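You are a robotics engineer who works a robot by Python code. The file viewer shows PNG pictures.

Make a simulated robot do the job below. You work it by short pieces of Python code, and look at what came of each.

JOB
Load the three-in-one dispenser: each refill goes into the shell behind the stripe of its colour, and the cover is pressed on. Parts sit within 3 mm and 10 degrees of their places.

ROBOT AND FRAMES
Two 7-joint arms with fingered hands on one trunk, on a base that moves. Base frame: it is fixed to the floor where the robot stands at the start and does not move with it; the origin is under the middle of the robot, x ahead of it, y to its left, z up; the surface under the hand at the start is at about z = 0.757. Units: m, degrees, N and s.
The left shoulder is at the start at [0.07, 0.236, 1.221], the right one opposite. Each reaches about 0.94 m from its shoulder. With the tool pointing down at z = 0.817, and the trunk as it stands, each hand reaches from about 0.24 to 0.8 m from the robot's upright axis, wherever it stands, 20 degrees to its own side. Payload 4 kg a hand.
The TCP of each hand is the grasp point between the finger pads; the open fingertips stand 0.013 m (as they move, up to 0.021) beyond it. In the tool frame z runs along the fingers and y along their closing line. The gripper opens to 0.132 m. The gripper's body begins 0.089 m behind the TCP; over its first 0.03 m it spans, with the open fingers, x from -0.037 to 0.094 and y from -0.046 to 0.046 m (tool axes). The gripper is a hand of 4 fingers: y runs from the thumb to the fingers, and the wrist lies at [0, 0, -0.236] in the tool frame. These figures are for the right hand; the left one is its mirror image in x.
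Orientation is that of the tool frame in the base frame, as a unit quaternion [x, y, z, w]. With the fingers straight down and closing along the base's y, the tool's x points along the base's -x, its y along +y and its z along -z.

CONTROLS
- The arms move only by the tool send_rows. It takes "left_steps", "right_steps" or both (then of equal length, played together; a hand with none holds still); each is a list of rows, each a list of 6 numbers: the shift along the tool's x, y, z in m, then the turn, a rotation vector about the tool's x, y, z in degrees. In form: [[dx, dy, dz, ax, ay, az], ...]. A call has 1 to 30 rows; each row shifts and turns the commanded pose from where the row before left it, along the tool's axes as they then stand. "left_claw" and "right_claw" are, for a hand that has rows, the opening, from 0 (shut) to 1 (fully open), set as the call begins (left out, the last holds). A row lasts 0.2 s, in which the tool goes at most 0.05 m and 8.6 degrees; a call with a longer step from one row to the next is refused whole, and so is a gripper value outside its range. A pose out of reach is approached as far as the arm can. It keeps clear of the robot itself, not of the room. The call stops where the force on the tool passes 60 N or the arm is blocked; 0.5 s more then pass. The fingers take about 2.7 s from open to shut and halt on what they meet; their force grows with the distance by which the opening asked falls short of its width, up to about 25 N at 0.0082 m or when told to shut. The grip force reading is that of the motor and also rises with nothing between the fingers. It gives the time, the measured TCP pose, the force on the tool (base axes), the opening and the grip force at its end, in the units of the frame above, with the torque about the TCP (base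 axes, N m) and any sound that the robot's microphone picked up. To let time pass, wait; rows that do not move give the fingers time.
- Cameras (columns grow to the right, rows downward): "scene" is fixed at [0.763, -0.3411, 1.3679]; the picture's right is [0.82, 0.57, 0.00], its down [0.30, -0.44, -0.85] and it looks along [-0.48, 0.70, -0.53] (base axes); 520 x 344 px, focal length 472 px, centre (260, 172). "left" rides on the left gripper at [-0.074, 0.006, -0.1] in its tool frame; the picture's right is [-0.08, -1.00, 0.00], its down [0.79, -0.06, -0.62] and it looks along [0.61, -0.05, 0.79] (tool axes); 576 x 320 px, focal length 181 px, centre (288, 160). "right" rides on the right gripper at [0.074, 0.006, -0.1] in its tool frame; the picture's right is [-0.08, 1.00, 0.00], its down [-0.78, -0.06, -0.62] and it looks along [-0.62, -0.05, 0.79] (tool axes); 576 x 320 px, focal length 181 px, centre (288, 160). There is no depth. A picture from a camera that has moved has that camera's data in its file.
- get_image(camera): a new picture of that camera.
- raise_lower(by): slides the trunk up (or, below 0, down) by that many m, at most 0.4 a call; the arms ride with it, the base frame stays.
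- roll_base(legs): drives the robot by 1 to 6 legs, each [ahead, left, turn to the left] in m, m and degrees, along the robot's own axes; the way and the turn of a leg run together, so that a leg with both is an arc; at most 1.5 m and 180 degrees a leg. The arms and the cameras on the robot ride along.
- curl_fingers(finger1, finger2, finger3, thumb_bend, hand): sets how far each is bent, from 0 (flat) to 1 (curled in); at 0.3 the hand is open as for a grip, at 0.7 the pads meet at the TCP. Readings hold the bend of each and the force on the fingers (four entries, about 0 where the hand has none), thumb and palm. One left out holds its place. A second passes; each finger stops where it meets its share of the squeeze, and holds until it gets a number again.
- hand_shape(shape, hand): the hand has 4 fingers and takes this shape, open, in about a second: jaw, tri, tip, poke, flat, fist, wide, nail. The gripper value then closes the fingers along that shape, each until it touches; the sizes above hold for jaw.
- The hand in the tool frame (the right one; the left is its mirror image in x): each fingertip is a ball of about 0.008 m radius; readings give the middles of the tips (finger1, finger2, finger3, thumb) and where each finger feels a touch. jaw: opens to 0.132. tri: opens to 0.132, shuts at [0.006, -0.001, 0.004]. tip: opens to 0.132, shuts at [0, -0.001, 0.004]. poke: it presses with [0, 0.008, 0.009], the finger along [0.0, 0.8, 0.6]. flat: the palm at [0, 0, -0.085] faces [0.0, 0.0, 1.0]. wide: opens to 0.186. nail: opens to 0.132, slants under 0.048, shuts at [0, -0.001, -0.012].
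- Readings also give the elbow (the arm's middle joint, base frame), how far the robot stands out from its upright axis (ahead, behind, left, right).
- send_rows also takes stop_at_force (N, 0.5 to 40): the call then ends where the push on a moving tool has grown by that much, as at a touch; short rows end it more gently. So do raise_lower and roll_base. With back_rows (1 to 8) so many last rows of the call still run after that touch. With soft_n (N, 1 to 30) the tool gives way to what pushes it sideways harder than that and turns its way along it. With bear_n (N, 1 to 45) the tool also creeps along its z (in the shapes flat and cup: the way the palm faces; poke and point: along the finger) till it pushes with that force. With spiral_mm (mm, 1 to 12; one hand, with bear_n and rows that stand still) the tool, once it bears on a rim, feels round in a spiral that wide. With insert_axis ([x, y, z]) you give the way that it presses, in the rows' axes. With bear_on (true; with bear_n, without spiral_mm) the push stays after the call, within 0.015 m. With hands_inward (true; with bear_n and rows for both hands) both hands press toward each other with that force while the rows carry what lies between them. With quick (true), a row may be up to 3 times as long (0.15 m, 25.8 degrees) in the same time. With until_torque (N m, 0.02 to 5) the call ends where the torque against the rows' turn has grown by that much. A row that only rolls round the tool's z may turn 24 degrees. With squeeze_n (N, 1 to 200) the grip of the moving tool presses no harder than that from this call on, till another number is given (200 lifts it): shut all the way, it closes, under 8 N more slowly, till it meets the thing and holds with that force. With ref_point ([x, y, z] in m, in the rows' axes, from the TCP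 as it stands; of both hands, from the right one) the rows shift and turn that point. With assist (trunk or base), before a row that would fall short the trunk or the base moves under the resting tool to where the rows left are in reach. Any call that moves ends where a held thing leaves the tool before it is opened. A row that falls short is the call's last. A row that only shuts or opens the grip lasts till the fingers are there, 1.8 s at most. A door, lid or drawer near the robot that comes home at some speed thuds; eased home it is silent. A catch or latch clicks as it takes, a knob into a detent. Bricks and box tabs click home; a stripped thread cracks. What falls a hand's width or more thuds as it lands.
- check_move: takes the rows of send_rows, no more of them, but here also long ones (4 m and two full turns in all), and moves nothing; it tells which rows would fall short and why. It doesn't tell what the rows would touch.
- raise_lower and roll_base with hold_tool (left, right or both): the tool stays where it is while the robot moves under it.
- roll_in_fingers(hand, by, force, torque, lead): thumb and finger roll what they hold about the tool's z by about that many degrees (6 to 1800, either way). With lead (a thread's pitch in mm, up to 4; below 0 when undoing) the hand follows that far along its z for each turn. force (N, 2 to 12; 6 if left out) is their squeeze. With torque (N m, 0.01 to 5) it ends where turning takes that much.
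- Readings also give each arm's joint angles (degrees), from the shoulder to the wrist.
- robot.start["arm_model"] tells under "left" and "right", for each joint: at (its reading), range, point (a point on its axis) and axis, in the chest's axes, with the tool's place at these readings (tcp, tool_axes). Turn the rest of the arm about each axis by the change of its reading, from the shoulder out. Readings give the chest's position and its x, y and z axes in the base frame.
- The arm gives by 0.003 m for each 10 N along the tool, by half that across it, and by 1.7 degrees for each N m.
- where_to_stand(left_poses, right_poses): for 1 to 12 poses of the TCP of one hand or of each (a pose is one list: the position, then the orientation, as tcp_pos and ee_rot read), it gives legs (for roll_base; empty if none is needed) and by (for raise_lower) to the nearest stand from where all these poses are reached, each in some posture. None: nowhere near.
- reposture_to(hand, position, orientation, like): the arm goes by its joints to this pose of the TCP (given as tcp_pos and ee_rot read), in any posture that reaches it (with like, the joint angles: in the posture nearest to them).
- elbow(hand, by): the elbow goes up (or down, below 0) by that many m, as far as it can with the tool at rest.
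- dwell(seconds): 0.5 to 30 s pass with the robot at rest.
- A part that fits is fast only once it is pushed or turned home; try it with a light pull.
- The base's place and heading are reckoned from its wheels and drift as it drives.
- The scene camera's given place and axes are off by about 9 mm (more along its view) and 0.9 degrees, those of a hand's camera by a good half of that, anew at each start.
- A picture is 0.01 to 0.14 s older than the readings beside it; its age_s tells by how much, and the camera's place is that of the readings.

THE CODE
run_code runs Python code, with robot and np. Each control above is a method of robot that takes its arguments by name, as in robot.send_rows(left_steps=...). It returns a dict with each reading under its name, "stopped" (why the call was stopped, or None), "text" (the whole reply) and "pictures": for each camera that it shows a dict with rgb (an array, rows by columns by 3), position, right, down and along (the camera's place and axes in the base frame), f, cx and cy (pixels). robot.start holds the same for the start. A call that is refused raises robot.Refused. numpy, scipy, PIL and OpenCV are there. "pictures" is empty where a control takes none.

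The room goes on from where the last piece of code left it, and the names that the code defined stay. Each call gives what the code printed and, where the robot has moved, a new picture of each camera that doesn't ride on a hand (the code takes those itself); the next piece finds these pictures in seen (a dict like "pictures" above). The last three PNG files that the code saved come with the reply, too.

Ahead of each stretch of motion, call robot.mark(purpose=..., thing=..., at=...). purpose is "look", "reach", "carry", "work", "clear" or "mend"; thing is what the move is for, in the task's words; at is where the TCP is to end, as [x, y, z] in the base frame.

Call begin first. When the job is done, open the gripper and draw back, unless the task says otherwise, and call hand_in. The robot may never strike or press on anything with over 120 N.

Request:
begin()

```text
The code runs in /workdir/runs/start0.
time_s: 0.0
left_tcp_pos: [0.371, 0.4708, 1.0601]
left_ee_rot: [-0.001, 1.0, -0.002, -0.001]
left_force: [-0.1, 0.1, -0.6]
left_wrist_torque: [0.01, 0.01, 0.0]
left_gripper_width: 0.132
left_finger_force: 0.1
left_shape: jaw
left_bend: [0.3, 0.3, 0.3, 0.3]
left_finger forces: [0.0, 0.0, 0.1, 0.0, 0.1, 0.1]
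left_fingertips: [[-0.0232, 0.0741, 0.0047], [0.0003, 0.0736, 0.0052], [0.0225, 0.0739, 0.0049], [0.0001, -0.0761, 0.0041]]
left_joint angles: [2.9, 140.6, -14.6, 122.7, -50.9, 36.1, -142.3]
left_elbow: [0.0885, 0.4628, 1.4847]
right_tcp_pos: [0.4807, 0.0655, 1.0501]
right_ee_rot: [0.0, 1.0, -0.001, -0.001]
right_force: [-0.6, 0.1, 1.4]
right_wrist_torque: [0.0, 0.01, -0.03]
right_gripper_width: 0.1319
right_finger_force: 0.1
right_shape: jaw
right_bend: [0.3, 0.3, 0.3, 0.3]
right_finger forces: [0.0, 0.0, 0.1, 0.0, 0.1, 0.1]
right_fingertips: [[0.0229, 0.0743, 0.0056], [-0.0005, 0.0735, 0.0057], [-0.0232, 0.0742, 0.0046], [0.0004, -0.0743, 0.0049]]
right_joint angles: [116.4, 0.8, -97.8, 87.6, -83.7, 26.6, 86.5]
right_elbow: [0.3849, -0.2081, 1.3739]
trunk travel left (down, up): [-0.7, 0.24]
robot x, y, heading: [-0.0006, 0.0026, 0.1]
stands out: [0.525, 0.288, 0.554, 0.293]
chest position: [0.0035, 0.0027, 1.2214]
chest axes: [[1.0, 0.0, -0.0029], [0.0, 1.0, -0.0018], [0.0029, 0.0018, 1.0]]
at 0 s; pictures: scene
```

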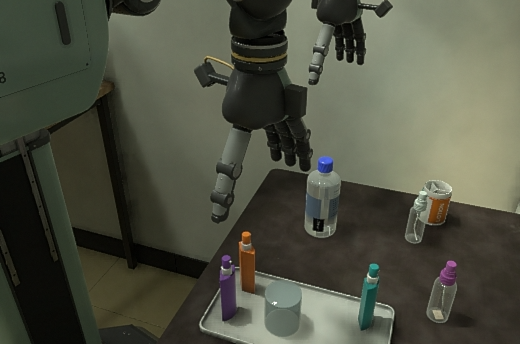

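```python
from PIL import Image
import json
print(robot.start.keys())
def save(p,name,s=2):
    im=Image.fromarray(p['rgb']); im=im.resize((im.width*s,im.height*s),Image.LANCZOS); im.save(name)
P0={}
for c in ['scene','left','right']:
    r=robot.get_image(camera=c)
    p=r['pictures'][c]; P0[c]=p
    print(c,{k:v for k,v in p.items() if k!='rgb'})
    save(p,c+'.png',3 if c=='scene' else 2)
print(robot.start['arm_model'])
```

```text
dict_keys(['stopped', 'text', 'time_s', 'left_tcp_pos', 'left_ee_rot', 'left_force', 'left_wrist_torque', 'left_gripper_width', 'left_finger_force', 'left_shape', 'left_bend', 'left_finger forces', 'left_fingertips', 'left_joint angles', 'left_elbow', 'right_tcp_pos', 'right_ee_rot', 'right_force', 'right_wrist_torque', 'right_gripper_width', 'right_finger_force', 'right_shape', 'right_bend', 'right_finger forces', 'right_fingertips', 'right_joint angles', 'right_elbow', 'trunk travel left (down, up)', 'robot x, y, heading', 'stands out', 'chest position', 'chest axes', 'pictures', 'arm_model'])
scene {'position': array([ 0.763 , -0.3411,  1.3679]), 'right': array([0.8224, 0.5689, 0.    ]), 'down': array([ 0.302 , -0.4365, -0.8475]), 'along': array([-0.4821,  0.697 , -0.5308]), 'f': 472.3, 'cx': 260.0, 'cy': 172.0, 'age_s': 0.044}
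left {'position': array([0.4437, 0.477 , 1.1586]), 'right': array([ 7.78e-02, -9.97e-01, -3.00e-04]), 'down': array([-0.7839, -0.0613,  0.6179]), 'along': array([-0.6161, -0.0478, -0.7863]), 'f': 180.6, 'cx': 288.0, 'cy': 160.0, 'age_s': 0.039}
right {'position': array([0.4064, 0.0719, 1.1496]), 'right': array([ 0.0775,  0.997 , -0.0013]), 'down': array([ 0.7858, -0.0602,  0.6156]), 'along': array([ 0.6137, -0.0488, -0.7881]), 'f': 180.6, 'cx': 288.0, 'cy': 160.0, 'age_s': 0.046}
{'left': {'at': [2.94, 140.57, -14.57, 122.67, -50.85, 36.05, -142.34], 'range': [[-66.0, 170.0], [-23.0, 147.0], [-147.0, 147.0], [2.0, 144.0], [-84.0, 84.0], [-115.0, 115.0], [-172.0, 172.0]], 'point': [[0.0665, 0.16, 0.0008], [0.0665, 0.2333, 0.0009], [0.0621, 0.2993, 0.0814], [0.0826, 0.4595, 0.2659], [0.3343, 0.4296, 0.1425], [0.3628, 0.4663, 0.0792], [0.3631, 0.4665, 0.0242]], 'axis': [[0.0, -1.0, -0.0018], [0.9985, -0.0001, 0.0541], [0.0418, -0.6337, -0.7724], [-0.2179, 0.7487, -0.6261], [-0.4911, -0.6385, -0.5926], [-0.7916, 0.611, -0.0022], [-0.0048, -0.0026, 1.0]], 'slides': [False, False, False, False, False, False, False], 'tcp': [0.3639, 0.4669, -0.1571], 'tool_axes': [[-1.0, 0.0, -0.0048], [0.0, 1.0, 0.0026], [0.0048, 0.0026, -1.0]]}, 'right': {'at': [116.37, 0.77, -97.84, 87.6, -83.68, 26.56, 86.49], 'range': [[-66.0, 170.0], [-23.0, 147.0], [-147.0, 147.0], [2.0, 144.0], [-84.0, 84.0], [-115.0, 115.0], [-172.0, 172.0]], 'point': [[0.0665, -0.1645, 0.0002], [0.0665, -0.2378, 0.0], [0.1597, -0.2392, 0.0466], [0.3795, -0.2116, 0.1516], [0.4384, 0.0638, 0.139], [0.4738, 0.0618, 0.069], [0.474, 0.062, 0.014]], 'axis': [[0.0, -1.0, -0.0018], [0.4468, 0.0016, -0.8946], [0.8946, -0.0143, 0.4467], [-0.441, 0.1348, 0.8873], [0.8907, -0.0558, 0.4511], [0.0611, 0.9981, 0.0029], [0.0046, 0.0026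, -1.0]], 'slides': [False, False, False, False, False, False, False], 'tcp': [0.4748, 0.0625, -0.1673], 'tool_axes': [[-1.0, -0.0001, -0.0046], [-0.0001, 1.0, 0.0026], [0.0046, 0.0026, -1.0]]}}
at 0 s; pictures: scene.png, left.png, right.png
```

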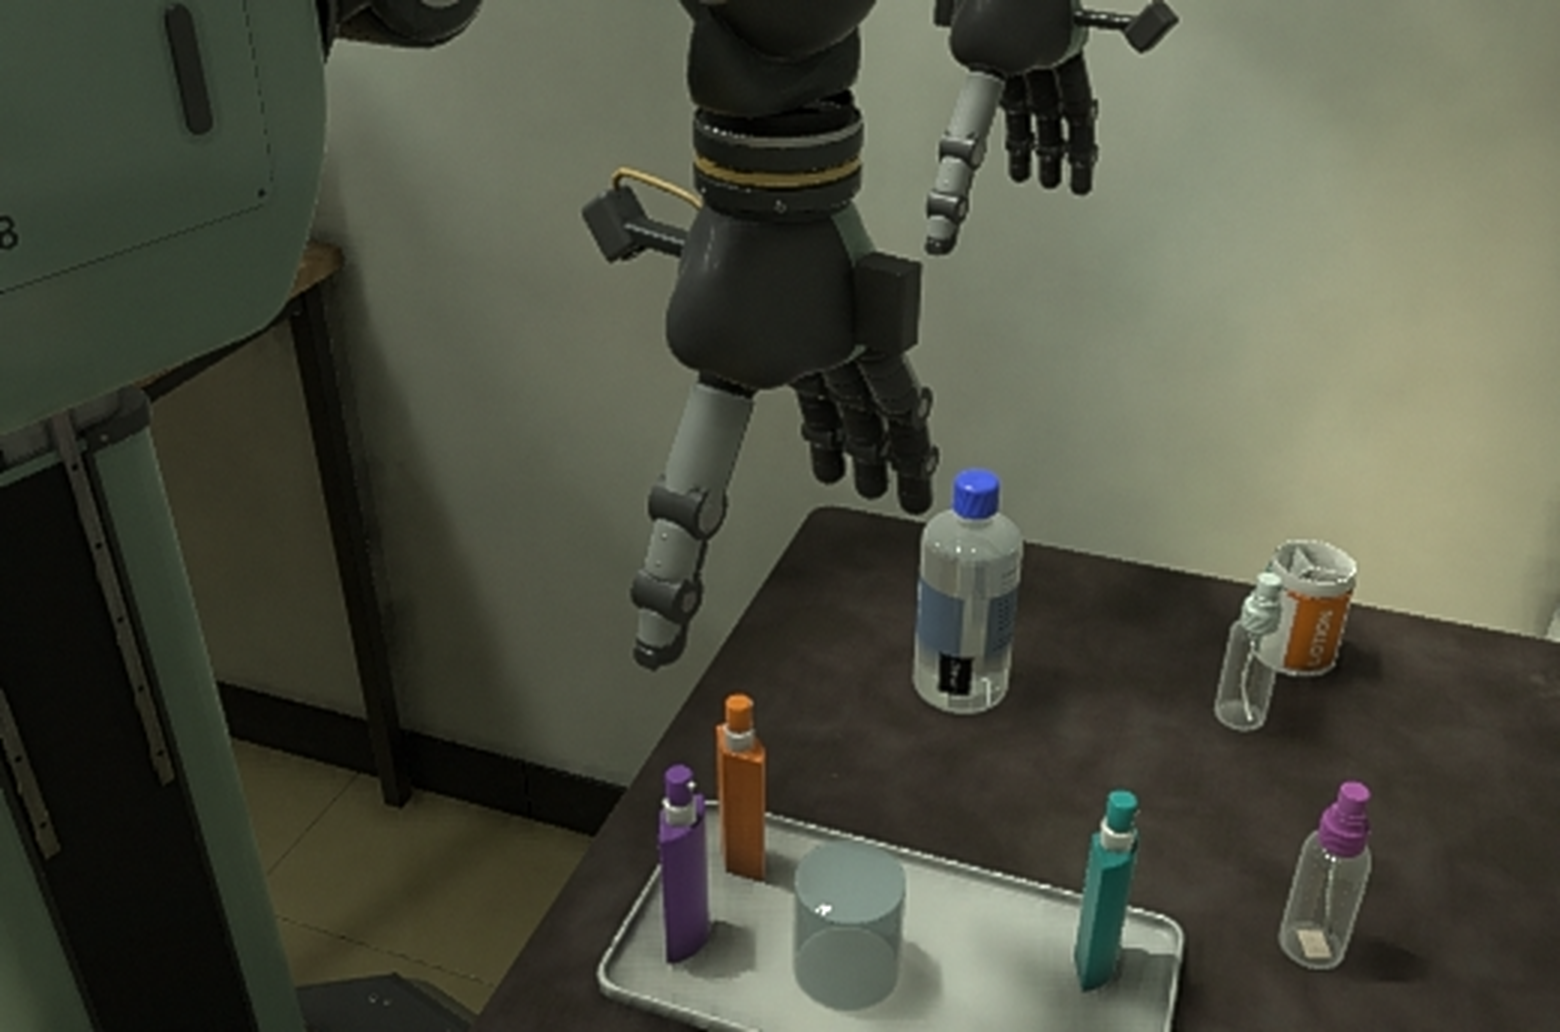

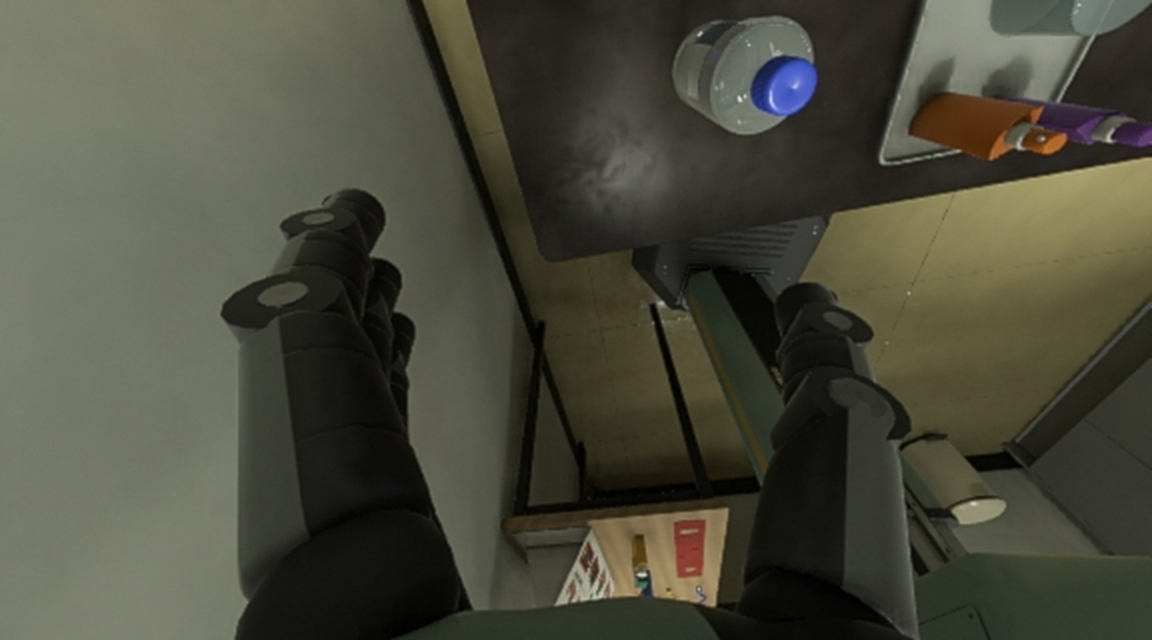

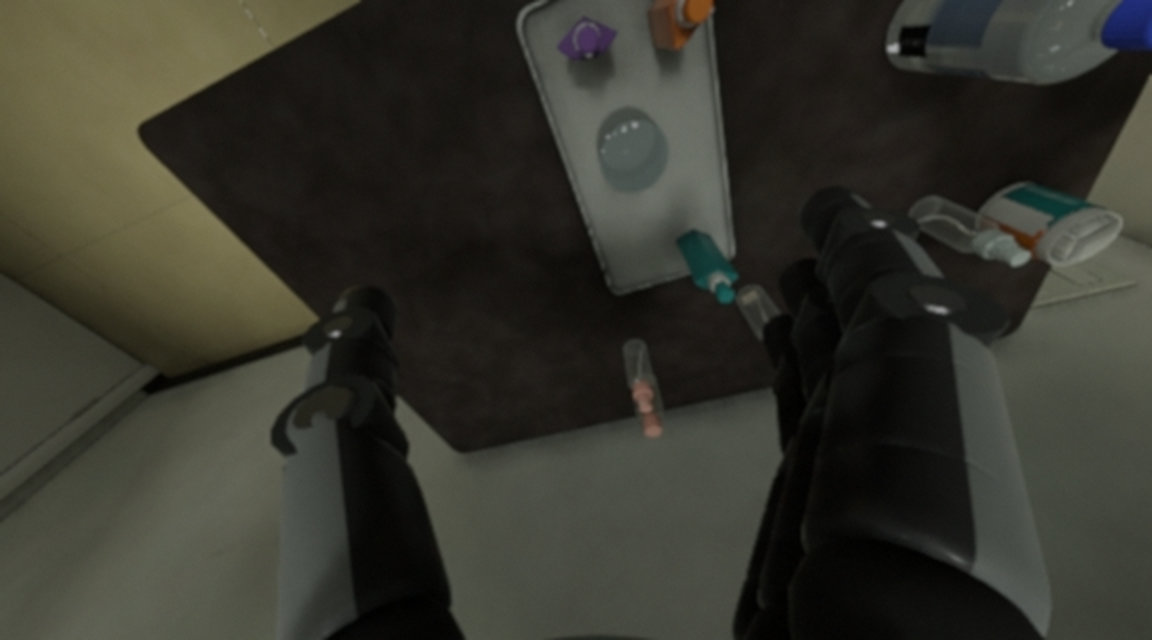

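```python
def crop(p,box,name,s=8,gain=1.0,grid=True):
    from PIL import ImageDraw
    a=np.clip(p['rgb'].astype(float)*gain,0,255).astype(np.uint8)
    im=Image.fromarray(a).crop(box); im=im.resize((im.width*s,im.height*s),Image.BICUBIC)
    if grid:
        d=ImageDraw.Draw(im)
        for u in range((box[0]+9)//10*10,box[2],10):
            d.line([((u-box[0])*s,0),((u-box[0])*s,8)],fill=(255,255,0)); d.text(((u-box[0])*s+2,8),str(u),fill=(255,255,0))
        for v in range((box[1]+9)//10*10,box[3],10):
            d.line([(0,(v-box[1])*s),(8,(v-box[1])*s)],fill=(255,255,0)); d.text((10,(v-box[1])*s-4),str(v),fill=(255,255,0))
    im.save(name)
def ray(p,u,v):
    d=p['along']+p['right']*(u-p['cx'])/p['f']+p['down']*(v-p['cy'])/p['f']
    return d/np.linalg.norm(d)
def onz(p,u,v,z):
    d=ray(p,u,v); return p['position']+d*(z-p['position'][2])/d[2]
def proj(p,X):
    d=np.asarray(X)-p['position']; w=d@p['along']
    return np.stack([p['cx']+p['f']*(d@p['right'])/w,p['cy']+p['f']*(d@p['down'])/w],-1)
def tri(obs):
    A=np.zeros((3,3));b=np.zeros(3)
    for p,u,v in obs:
        d=ray(p,u,v);M=np.eye(3)-np.outer(d,d);A+=M;b+=M@p['position']
    X=np.linalg.solve(A,b)
    return X,[np.round(proj(p,X)-[u,v],1) for p,u,v in obs]
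def avg(cam,n=6):
    ps=[robot.get_image(camera=cam)['pictures'][cam] for i in range(n)]
    p=dict(ps[-1]); p['rgb']=np.mean([q['rgb'].astype(float) for q in ps],0).round().astype(np.uint8); return p
S0=avg('scene');R0=avg('right');L0=avg('left')
crop(S0,(390,165,470,255),'a.png',12,1.3)
crop(S0,(195,220,405,344),'b.png',7,1.3)
crop(R0,(440,70,576,160),'c.png',10,1.8)
```

```text
at 0 s; pictures: a.png, b.png, c.png
```

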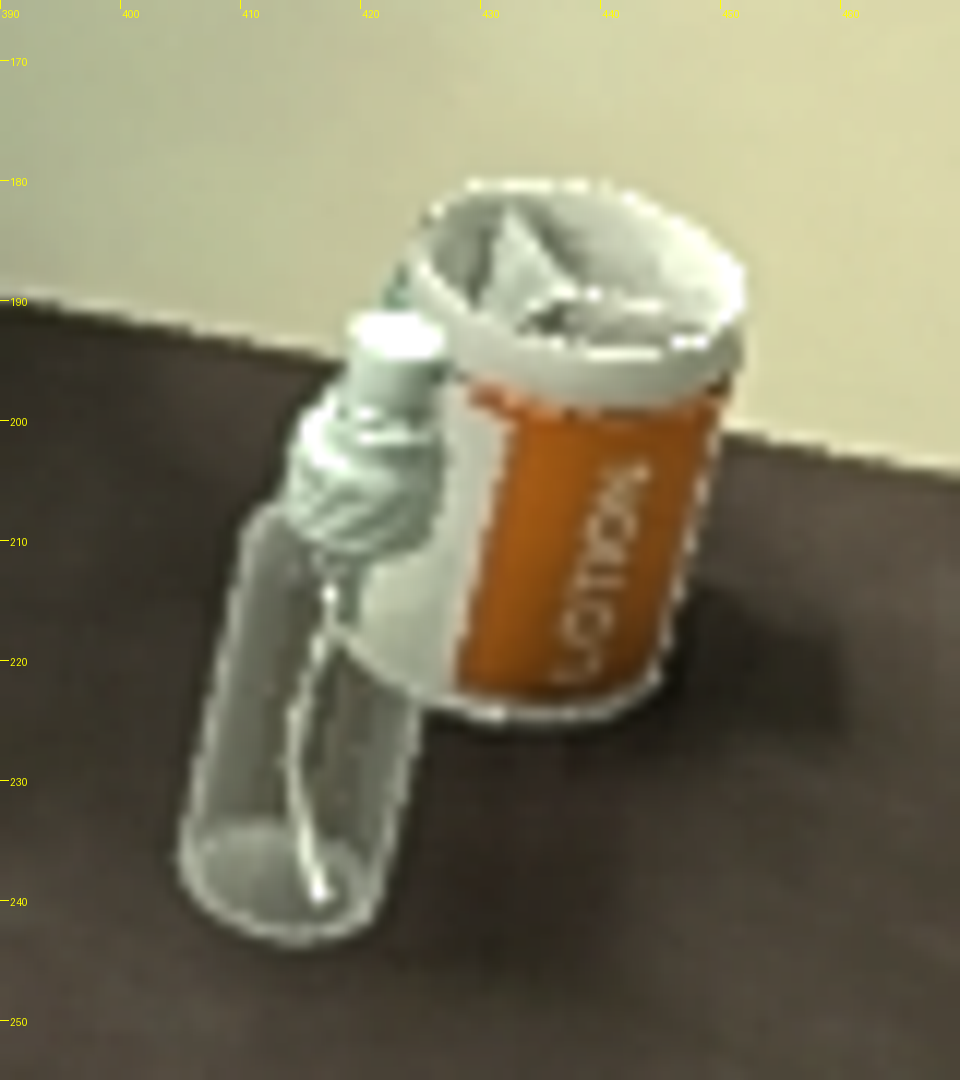

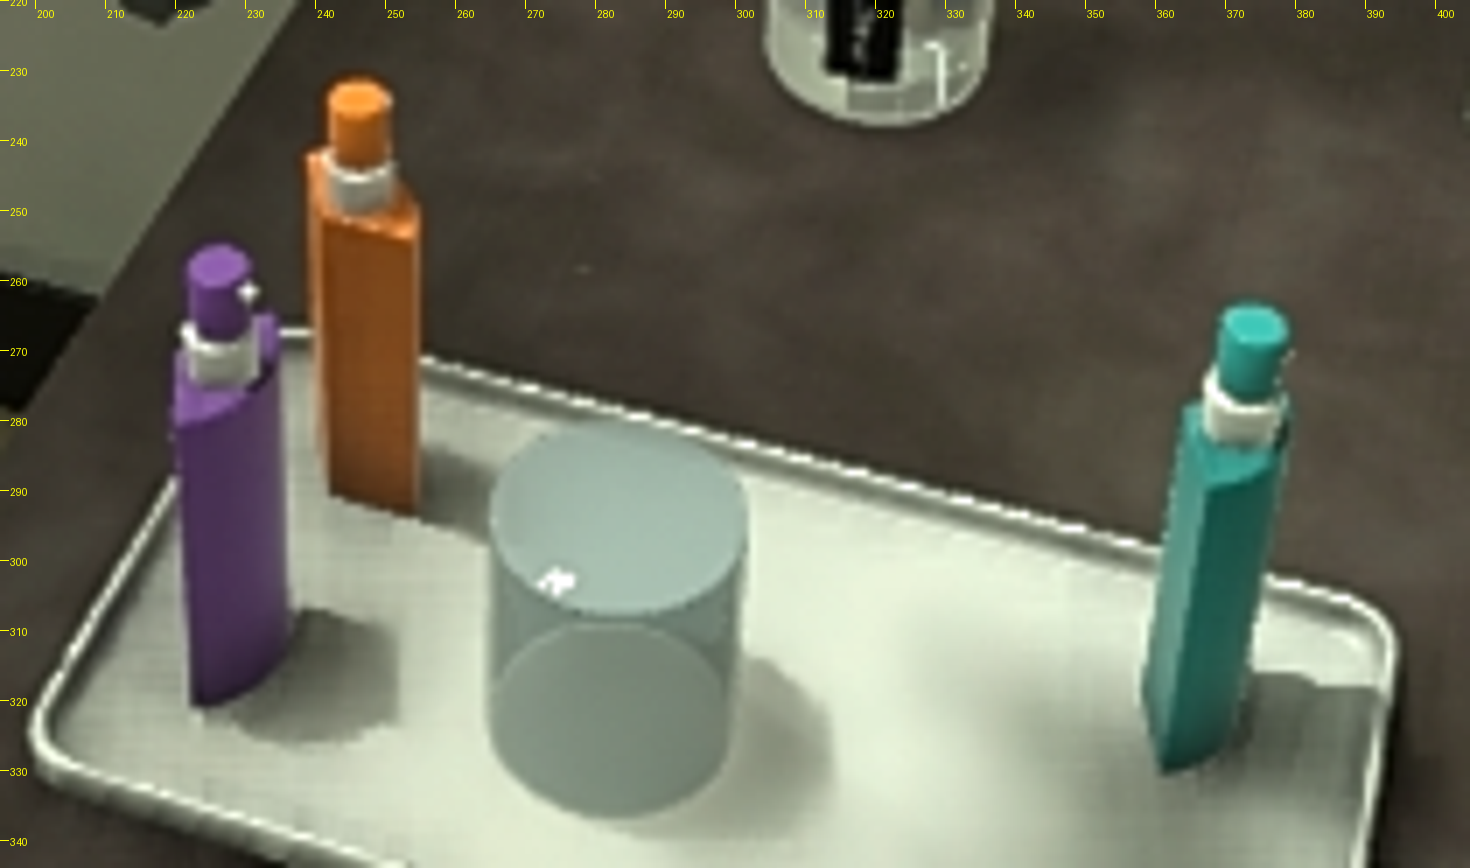

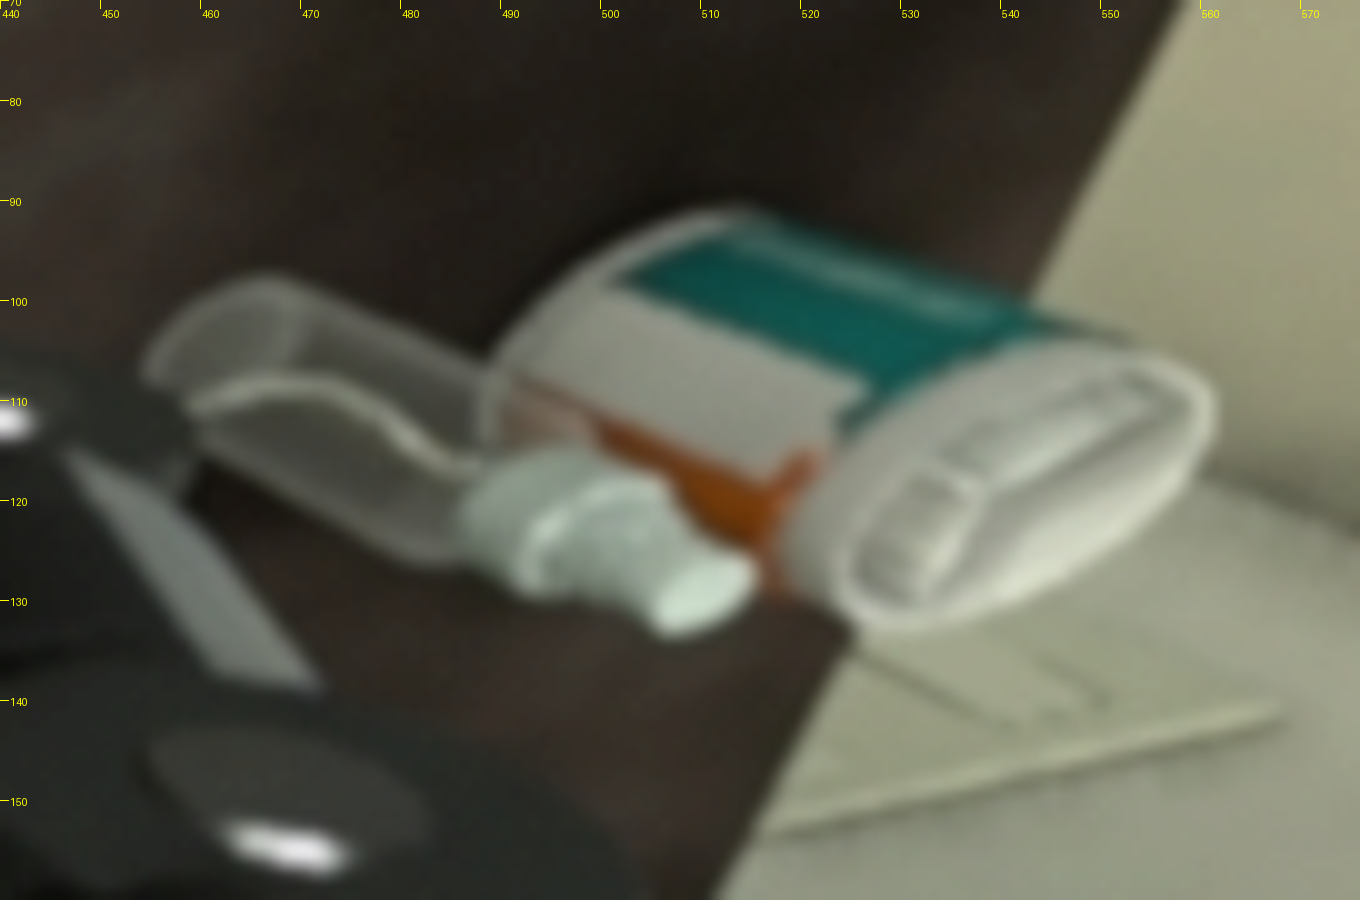

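```python
crop(R0,(265,0,375,110),'a.png',10,1.8)
crop(R0,(300,100,410,230),'b.png',8,1.8)
crop(L0,(435,0,576,95),'c.png',10,1.5)
```

```text
at 0 s; pictures: a.png, b.png, c.png
```

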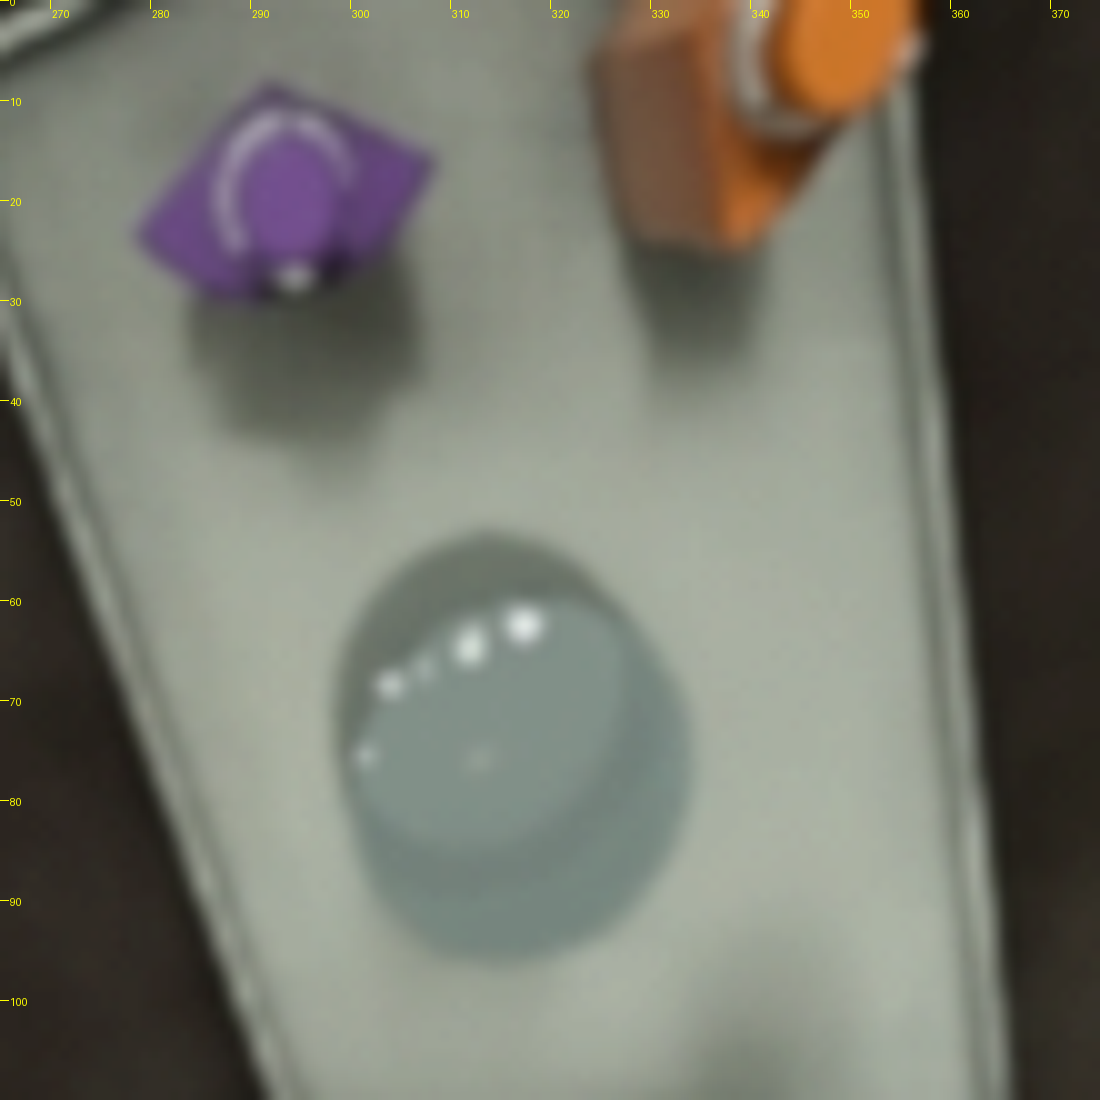

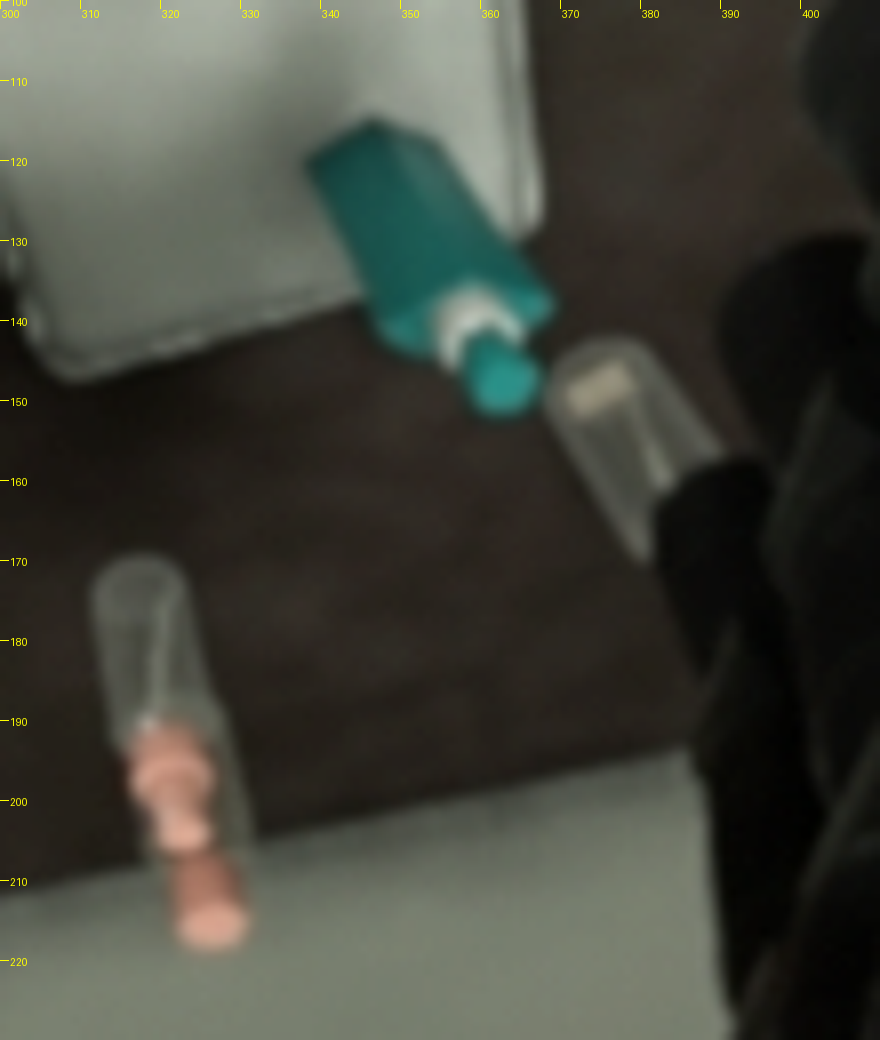

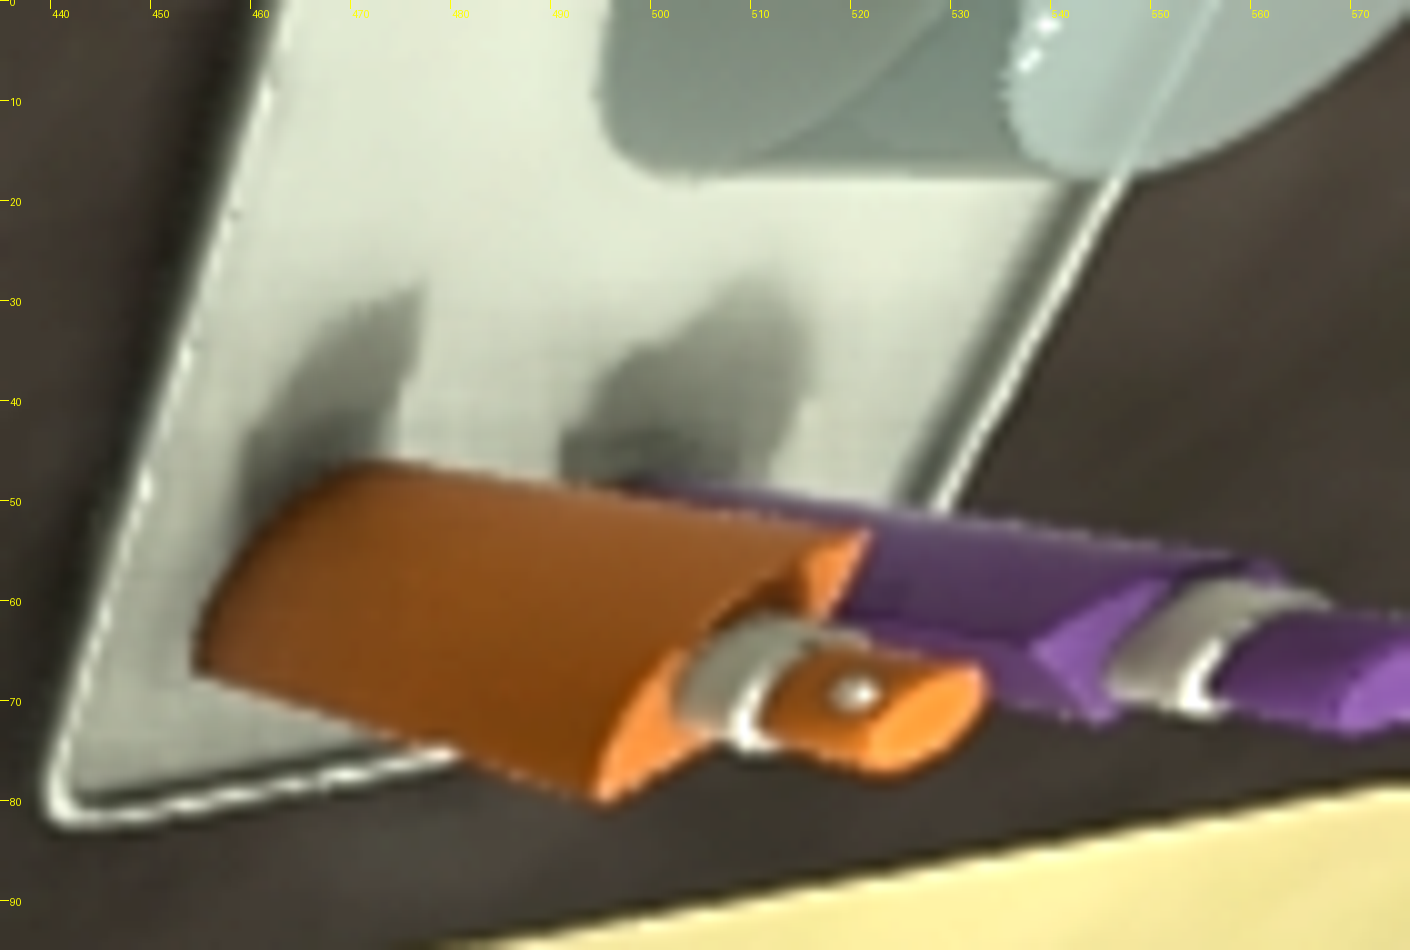

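```python
np.set_printoptions(precision=4,suppress=True,linewidth=160)
T={'purple':[(S0,226.3,257.8),(R0,293.8,20.0),(L0,575,68.5)],
'orange':[(S0,246.2,233.8),(R0,349.5,3.5),(L0,527.5,71.8)],
'teal':[(S0,374,266.3),(R0,362.8,148.2)],
'covtop':[(S0,283.3,294),(R0,317.2,78.3)],
'covbot':[(S0,282.2,322.5),(R0,313,69)],
'shelltop':[(S0,438,187.5),(R0,542.5,119.8)],
'pumptop':[(S0,423,193),(R0,510.3,129.5)],
'pumpbot':[(S0,413.5,238),(R0,462.5,104)],
'pinkbot':[(S0,437.5,315),(R0,375,149)],
'bluecap':[(S0,325.5,160),(L0,394,43)],
}
for k,o in T.items(): print(k,*tri(o))
print('table corners',onz(S0,273,169,.757),onz(L0,272,131,.757),onz(R0,69,64,.757),onz(R0,230,226,.757),onz(R0,508,168,.757))
print('pink top',onz(S0,451,263.5,.86),'salmon',onz(R0,317,174,.757))
```

```text
purple [0.4141 0.0746 0.879 ] [array([ 0.5, -1.9]), array([-2.8,  6.7]), array([-7. ,  3.9])]
orange [0.4049 0.1377 0.8799] [array([ 0.2, -2.3]), array([-4.5,  8.2]), array([-5.9,  3.9])]
teal [0.6048 0.1936 0.8701] [array([ 1.3, -1.1]), array([-1.1, -0.9])]
covtop [0.4924 0.116  0.809 ] [array([ 0.4, -0.1]), array([-0.3, -0.3])]
covbot [0.4913 0.1163 0.7413] [array([0., 0.]), array([-0.,  0.])]
shelltop [0.6014 0.5575 0.8146] [array([ 1.1, -2.3]), array([-3.8, -1. ])]
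pumptop [0.5948 0.4591 0.8528] [array([ 1.1, -2.1]), array([-3.3, -1.1])]
pumpbot [0.5943 0.4658 0.7326] [array([ 0.7, -0.9]), array([-1.1, -0.5])]
pinkbot [0.6996 0.2817 0.7434] [array([ 1.7, -1.7]), array([-1.3, -0.9])]
bluecap [0.4306 0.356  0.9168] [array([0.2, 0.1]), array([-0. ,  0.4])]
table corners [0.2266 0.4907 0.757 ] [0.2182 0.4998 0.757 ] [ 0.4424 -0.3602  0.757 ] [ 1.0176 -0.2009  0.757 ] [0.789  0.6708 0.757 ]
pink top [0.6965 0.2746 0.86  ] salmon [0.7706 0.1284 0.757 ]
at 0 s; pictures: none, as the robot has not moved
```

```python
from scipy.spatial.transform import Rotation as Rot
from PIL import ImageDraw
st=robot.start
def pose(r,h): return np.array(r[h+'_tcp_pos']),Rot.from_quat(r[h+'_ee_rot']).as_matrix()
def tips(r,h):
    p,R=pose(r,h); return p+np.array(r[h+'_fingertips'])@R.T
def overlay(p,box,name,s=8,gain=1.0,pts=(),lines=(),circles=(),gamma=1.0):
    a=np.clip(255*(p['rgb'].astype(float)*gain/255)**gamma,0,255).astype(np.uint8)
    im=Image.fromarray(a).crop(box); im=im.resize((im.width*s,im.height*s),Image.BICUBIC)
    d=ImageDraw.Draw(im); o=np.array(box[:2])
    for u in range((box[0]+9)//10*10,box[2],10):
        d.line([((u-box[0])*s,0),((u-box[0])*s,8)],fill=(255,255,0)); d.text(((u-box[0])*s+2,8),str(u),fill=(255,255,0))
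    for v in range((box[1]+9)//10*10,box[3],10):
        d.line([(0,(v-box[1])*s),(8,(v-box[1])*s)],fill=(255,255,0)); d.text((10,(v-box[1])*s-4),str(v),fill=(255,255,0))
    for X in pts:
        q=(proj(p,X)-o)*s; d.ellipse([q[0]-2,q[1]-2,q[0]+2,q[1]+2],fill=(255,0,0))
    for L in lines:
        q=(proj(p,np.array(L))-o)*s; d.line([tuple(x) for x in q],fill=(255,0,0),width=1)
    for X,rad in circles:
        v=X-p['position']; D=np.linalg.norm(v); v=v/D; e1=np.cross(v,[0.3,0.2,1]); e1/=np.linalg.norm(e1); e2=np.cross(v,e1)
        t=np.linspace(0,2*np.pi,40); L=X-v*rad*rad/D+rad*np.sqrt(1-(rad/D)**2)*(np.outer(np.cos(t),e1)+np.outer(np.sin(t),e2))
        q=(proj(p,L)-o)*s; d.line([tuple(x) for x in q],fill=(255,0,0),width=1)
    if name: im.save(name)
    return im
cs=[(X,0.008) for h in ['left','right'] for X in tips(st,h)]
overlay(S0,(200,130,320,230),'a.png',10,1.0,circles=cs,gamma=0.6)
overlay(S0,(295,30,380,95),'b.png',12,1.0,circles=cs,gamma=0.6)
overlay(L0,(100,80,470,220),'c.png',4,1.0,circles=cs[:4],gamma=0.6)
print(proj(S0,np.array([c[0] for c in cs])))
print('wall',onz(L0,215,5,0),onz(L0,268,165,0),onz(L0,205,0,0.08))
```

```text
[[358.5524  57.5262]
 [347.8832  55.6985]
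 [338.2285  53.5503]
 [312.4167  76.4379]
 [276.2998 151.8431]
 [290.4146 157.0179]
 [305.213  160.9889]
 [221.9255 209.6173]]
wall [0.4659 0.8359 0.    ] [-0.53    0.5688  0.    ] [0.4782 0.8529 0.08  ]
at 0 s; pictures: a.png, b.png, c.png
```

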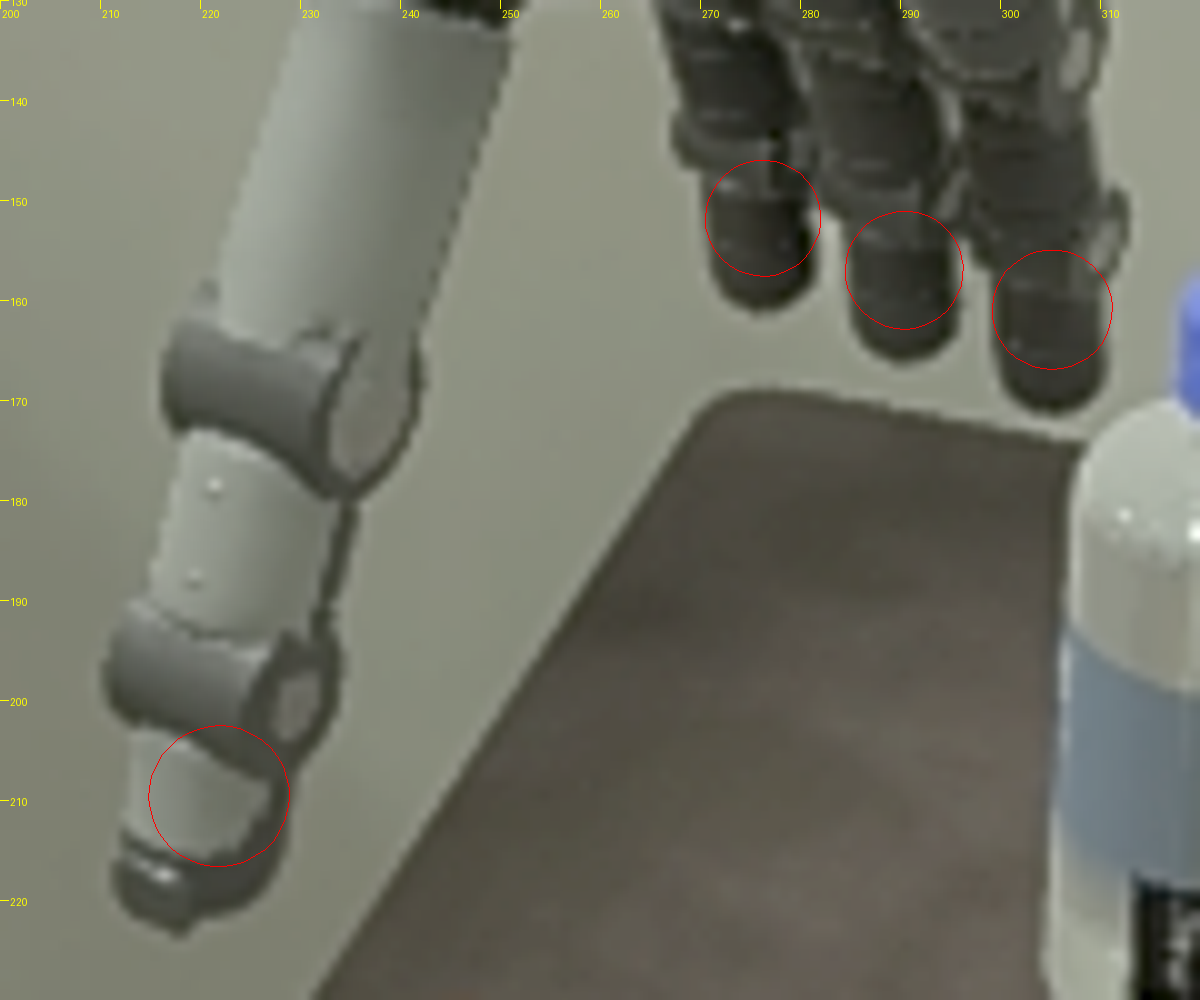

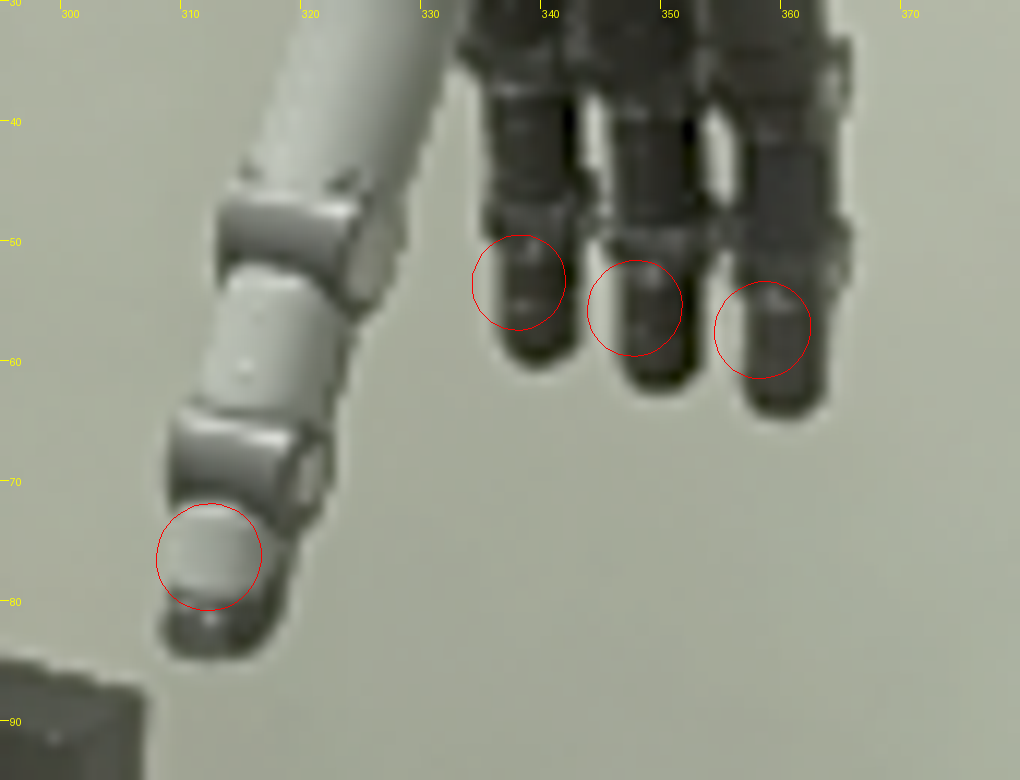

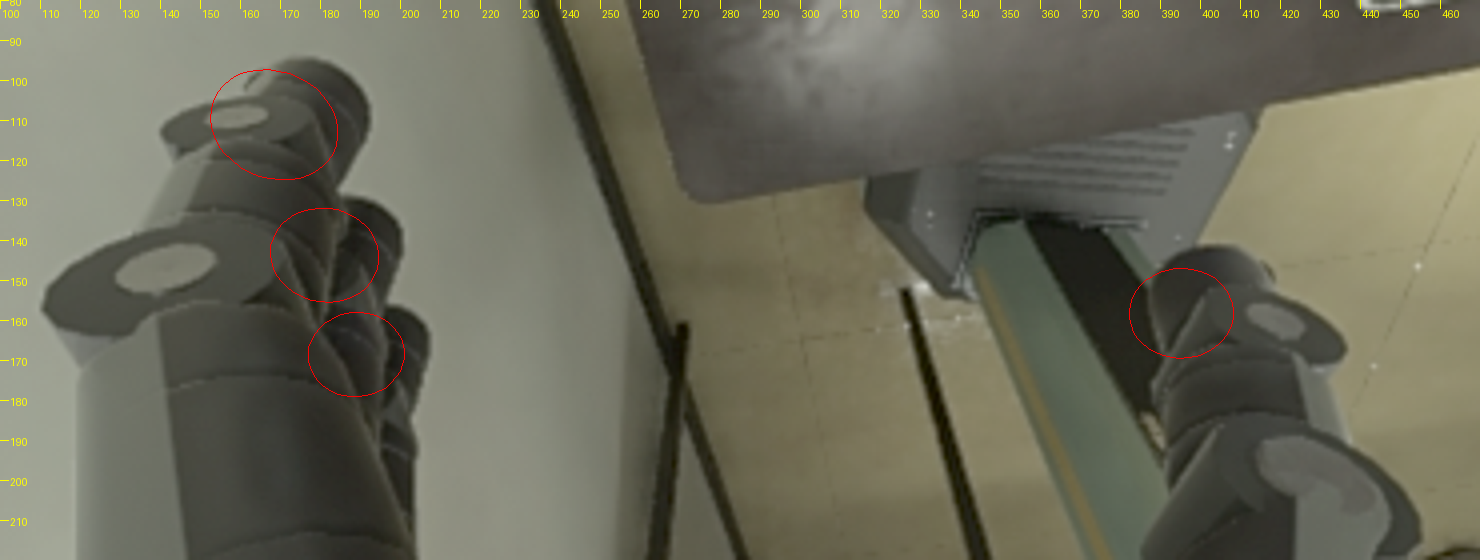

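```python
overlay(R0,(130,80,470,220),'a.png',4,1.0,circles=cs[4:],gamma=0.5)
print(proj(R0,np.array([c[0] for c in cs[4:]])));print(proj(L0,np.array([c[0] for c in cs[:4]])))
overlay(R0,(245,0,385,160),'b.png',7,1.5,gamma=0.8)
overlay(L0,(325,0,465,140),'c.png',7,1.3,gamma=0.8)
```

```text
[[404.6863 113.7371]
 [392.6677 145.451 ]
 [386.0076 170.8363]
 [185.4951 158.2758]]
[[169.183  111.487 ]
 [181.5933 143.8724]
 [189.3816 168.6459]
 [394.9157 158.311 ]]
at 0 s; pictures: a.png, b.png, c.png
```

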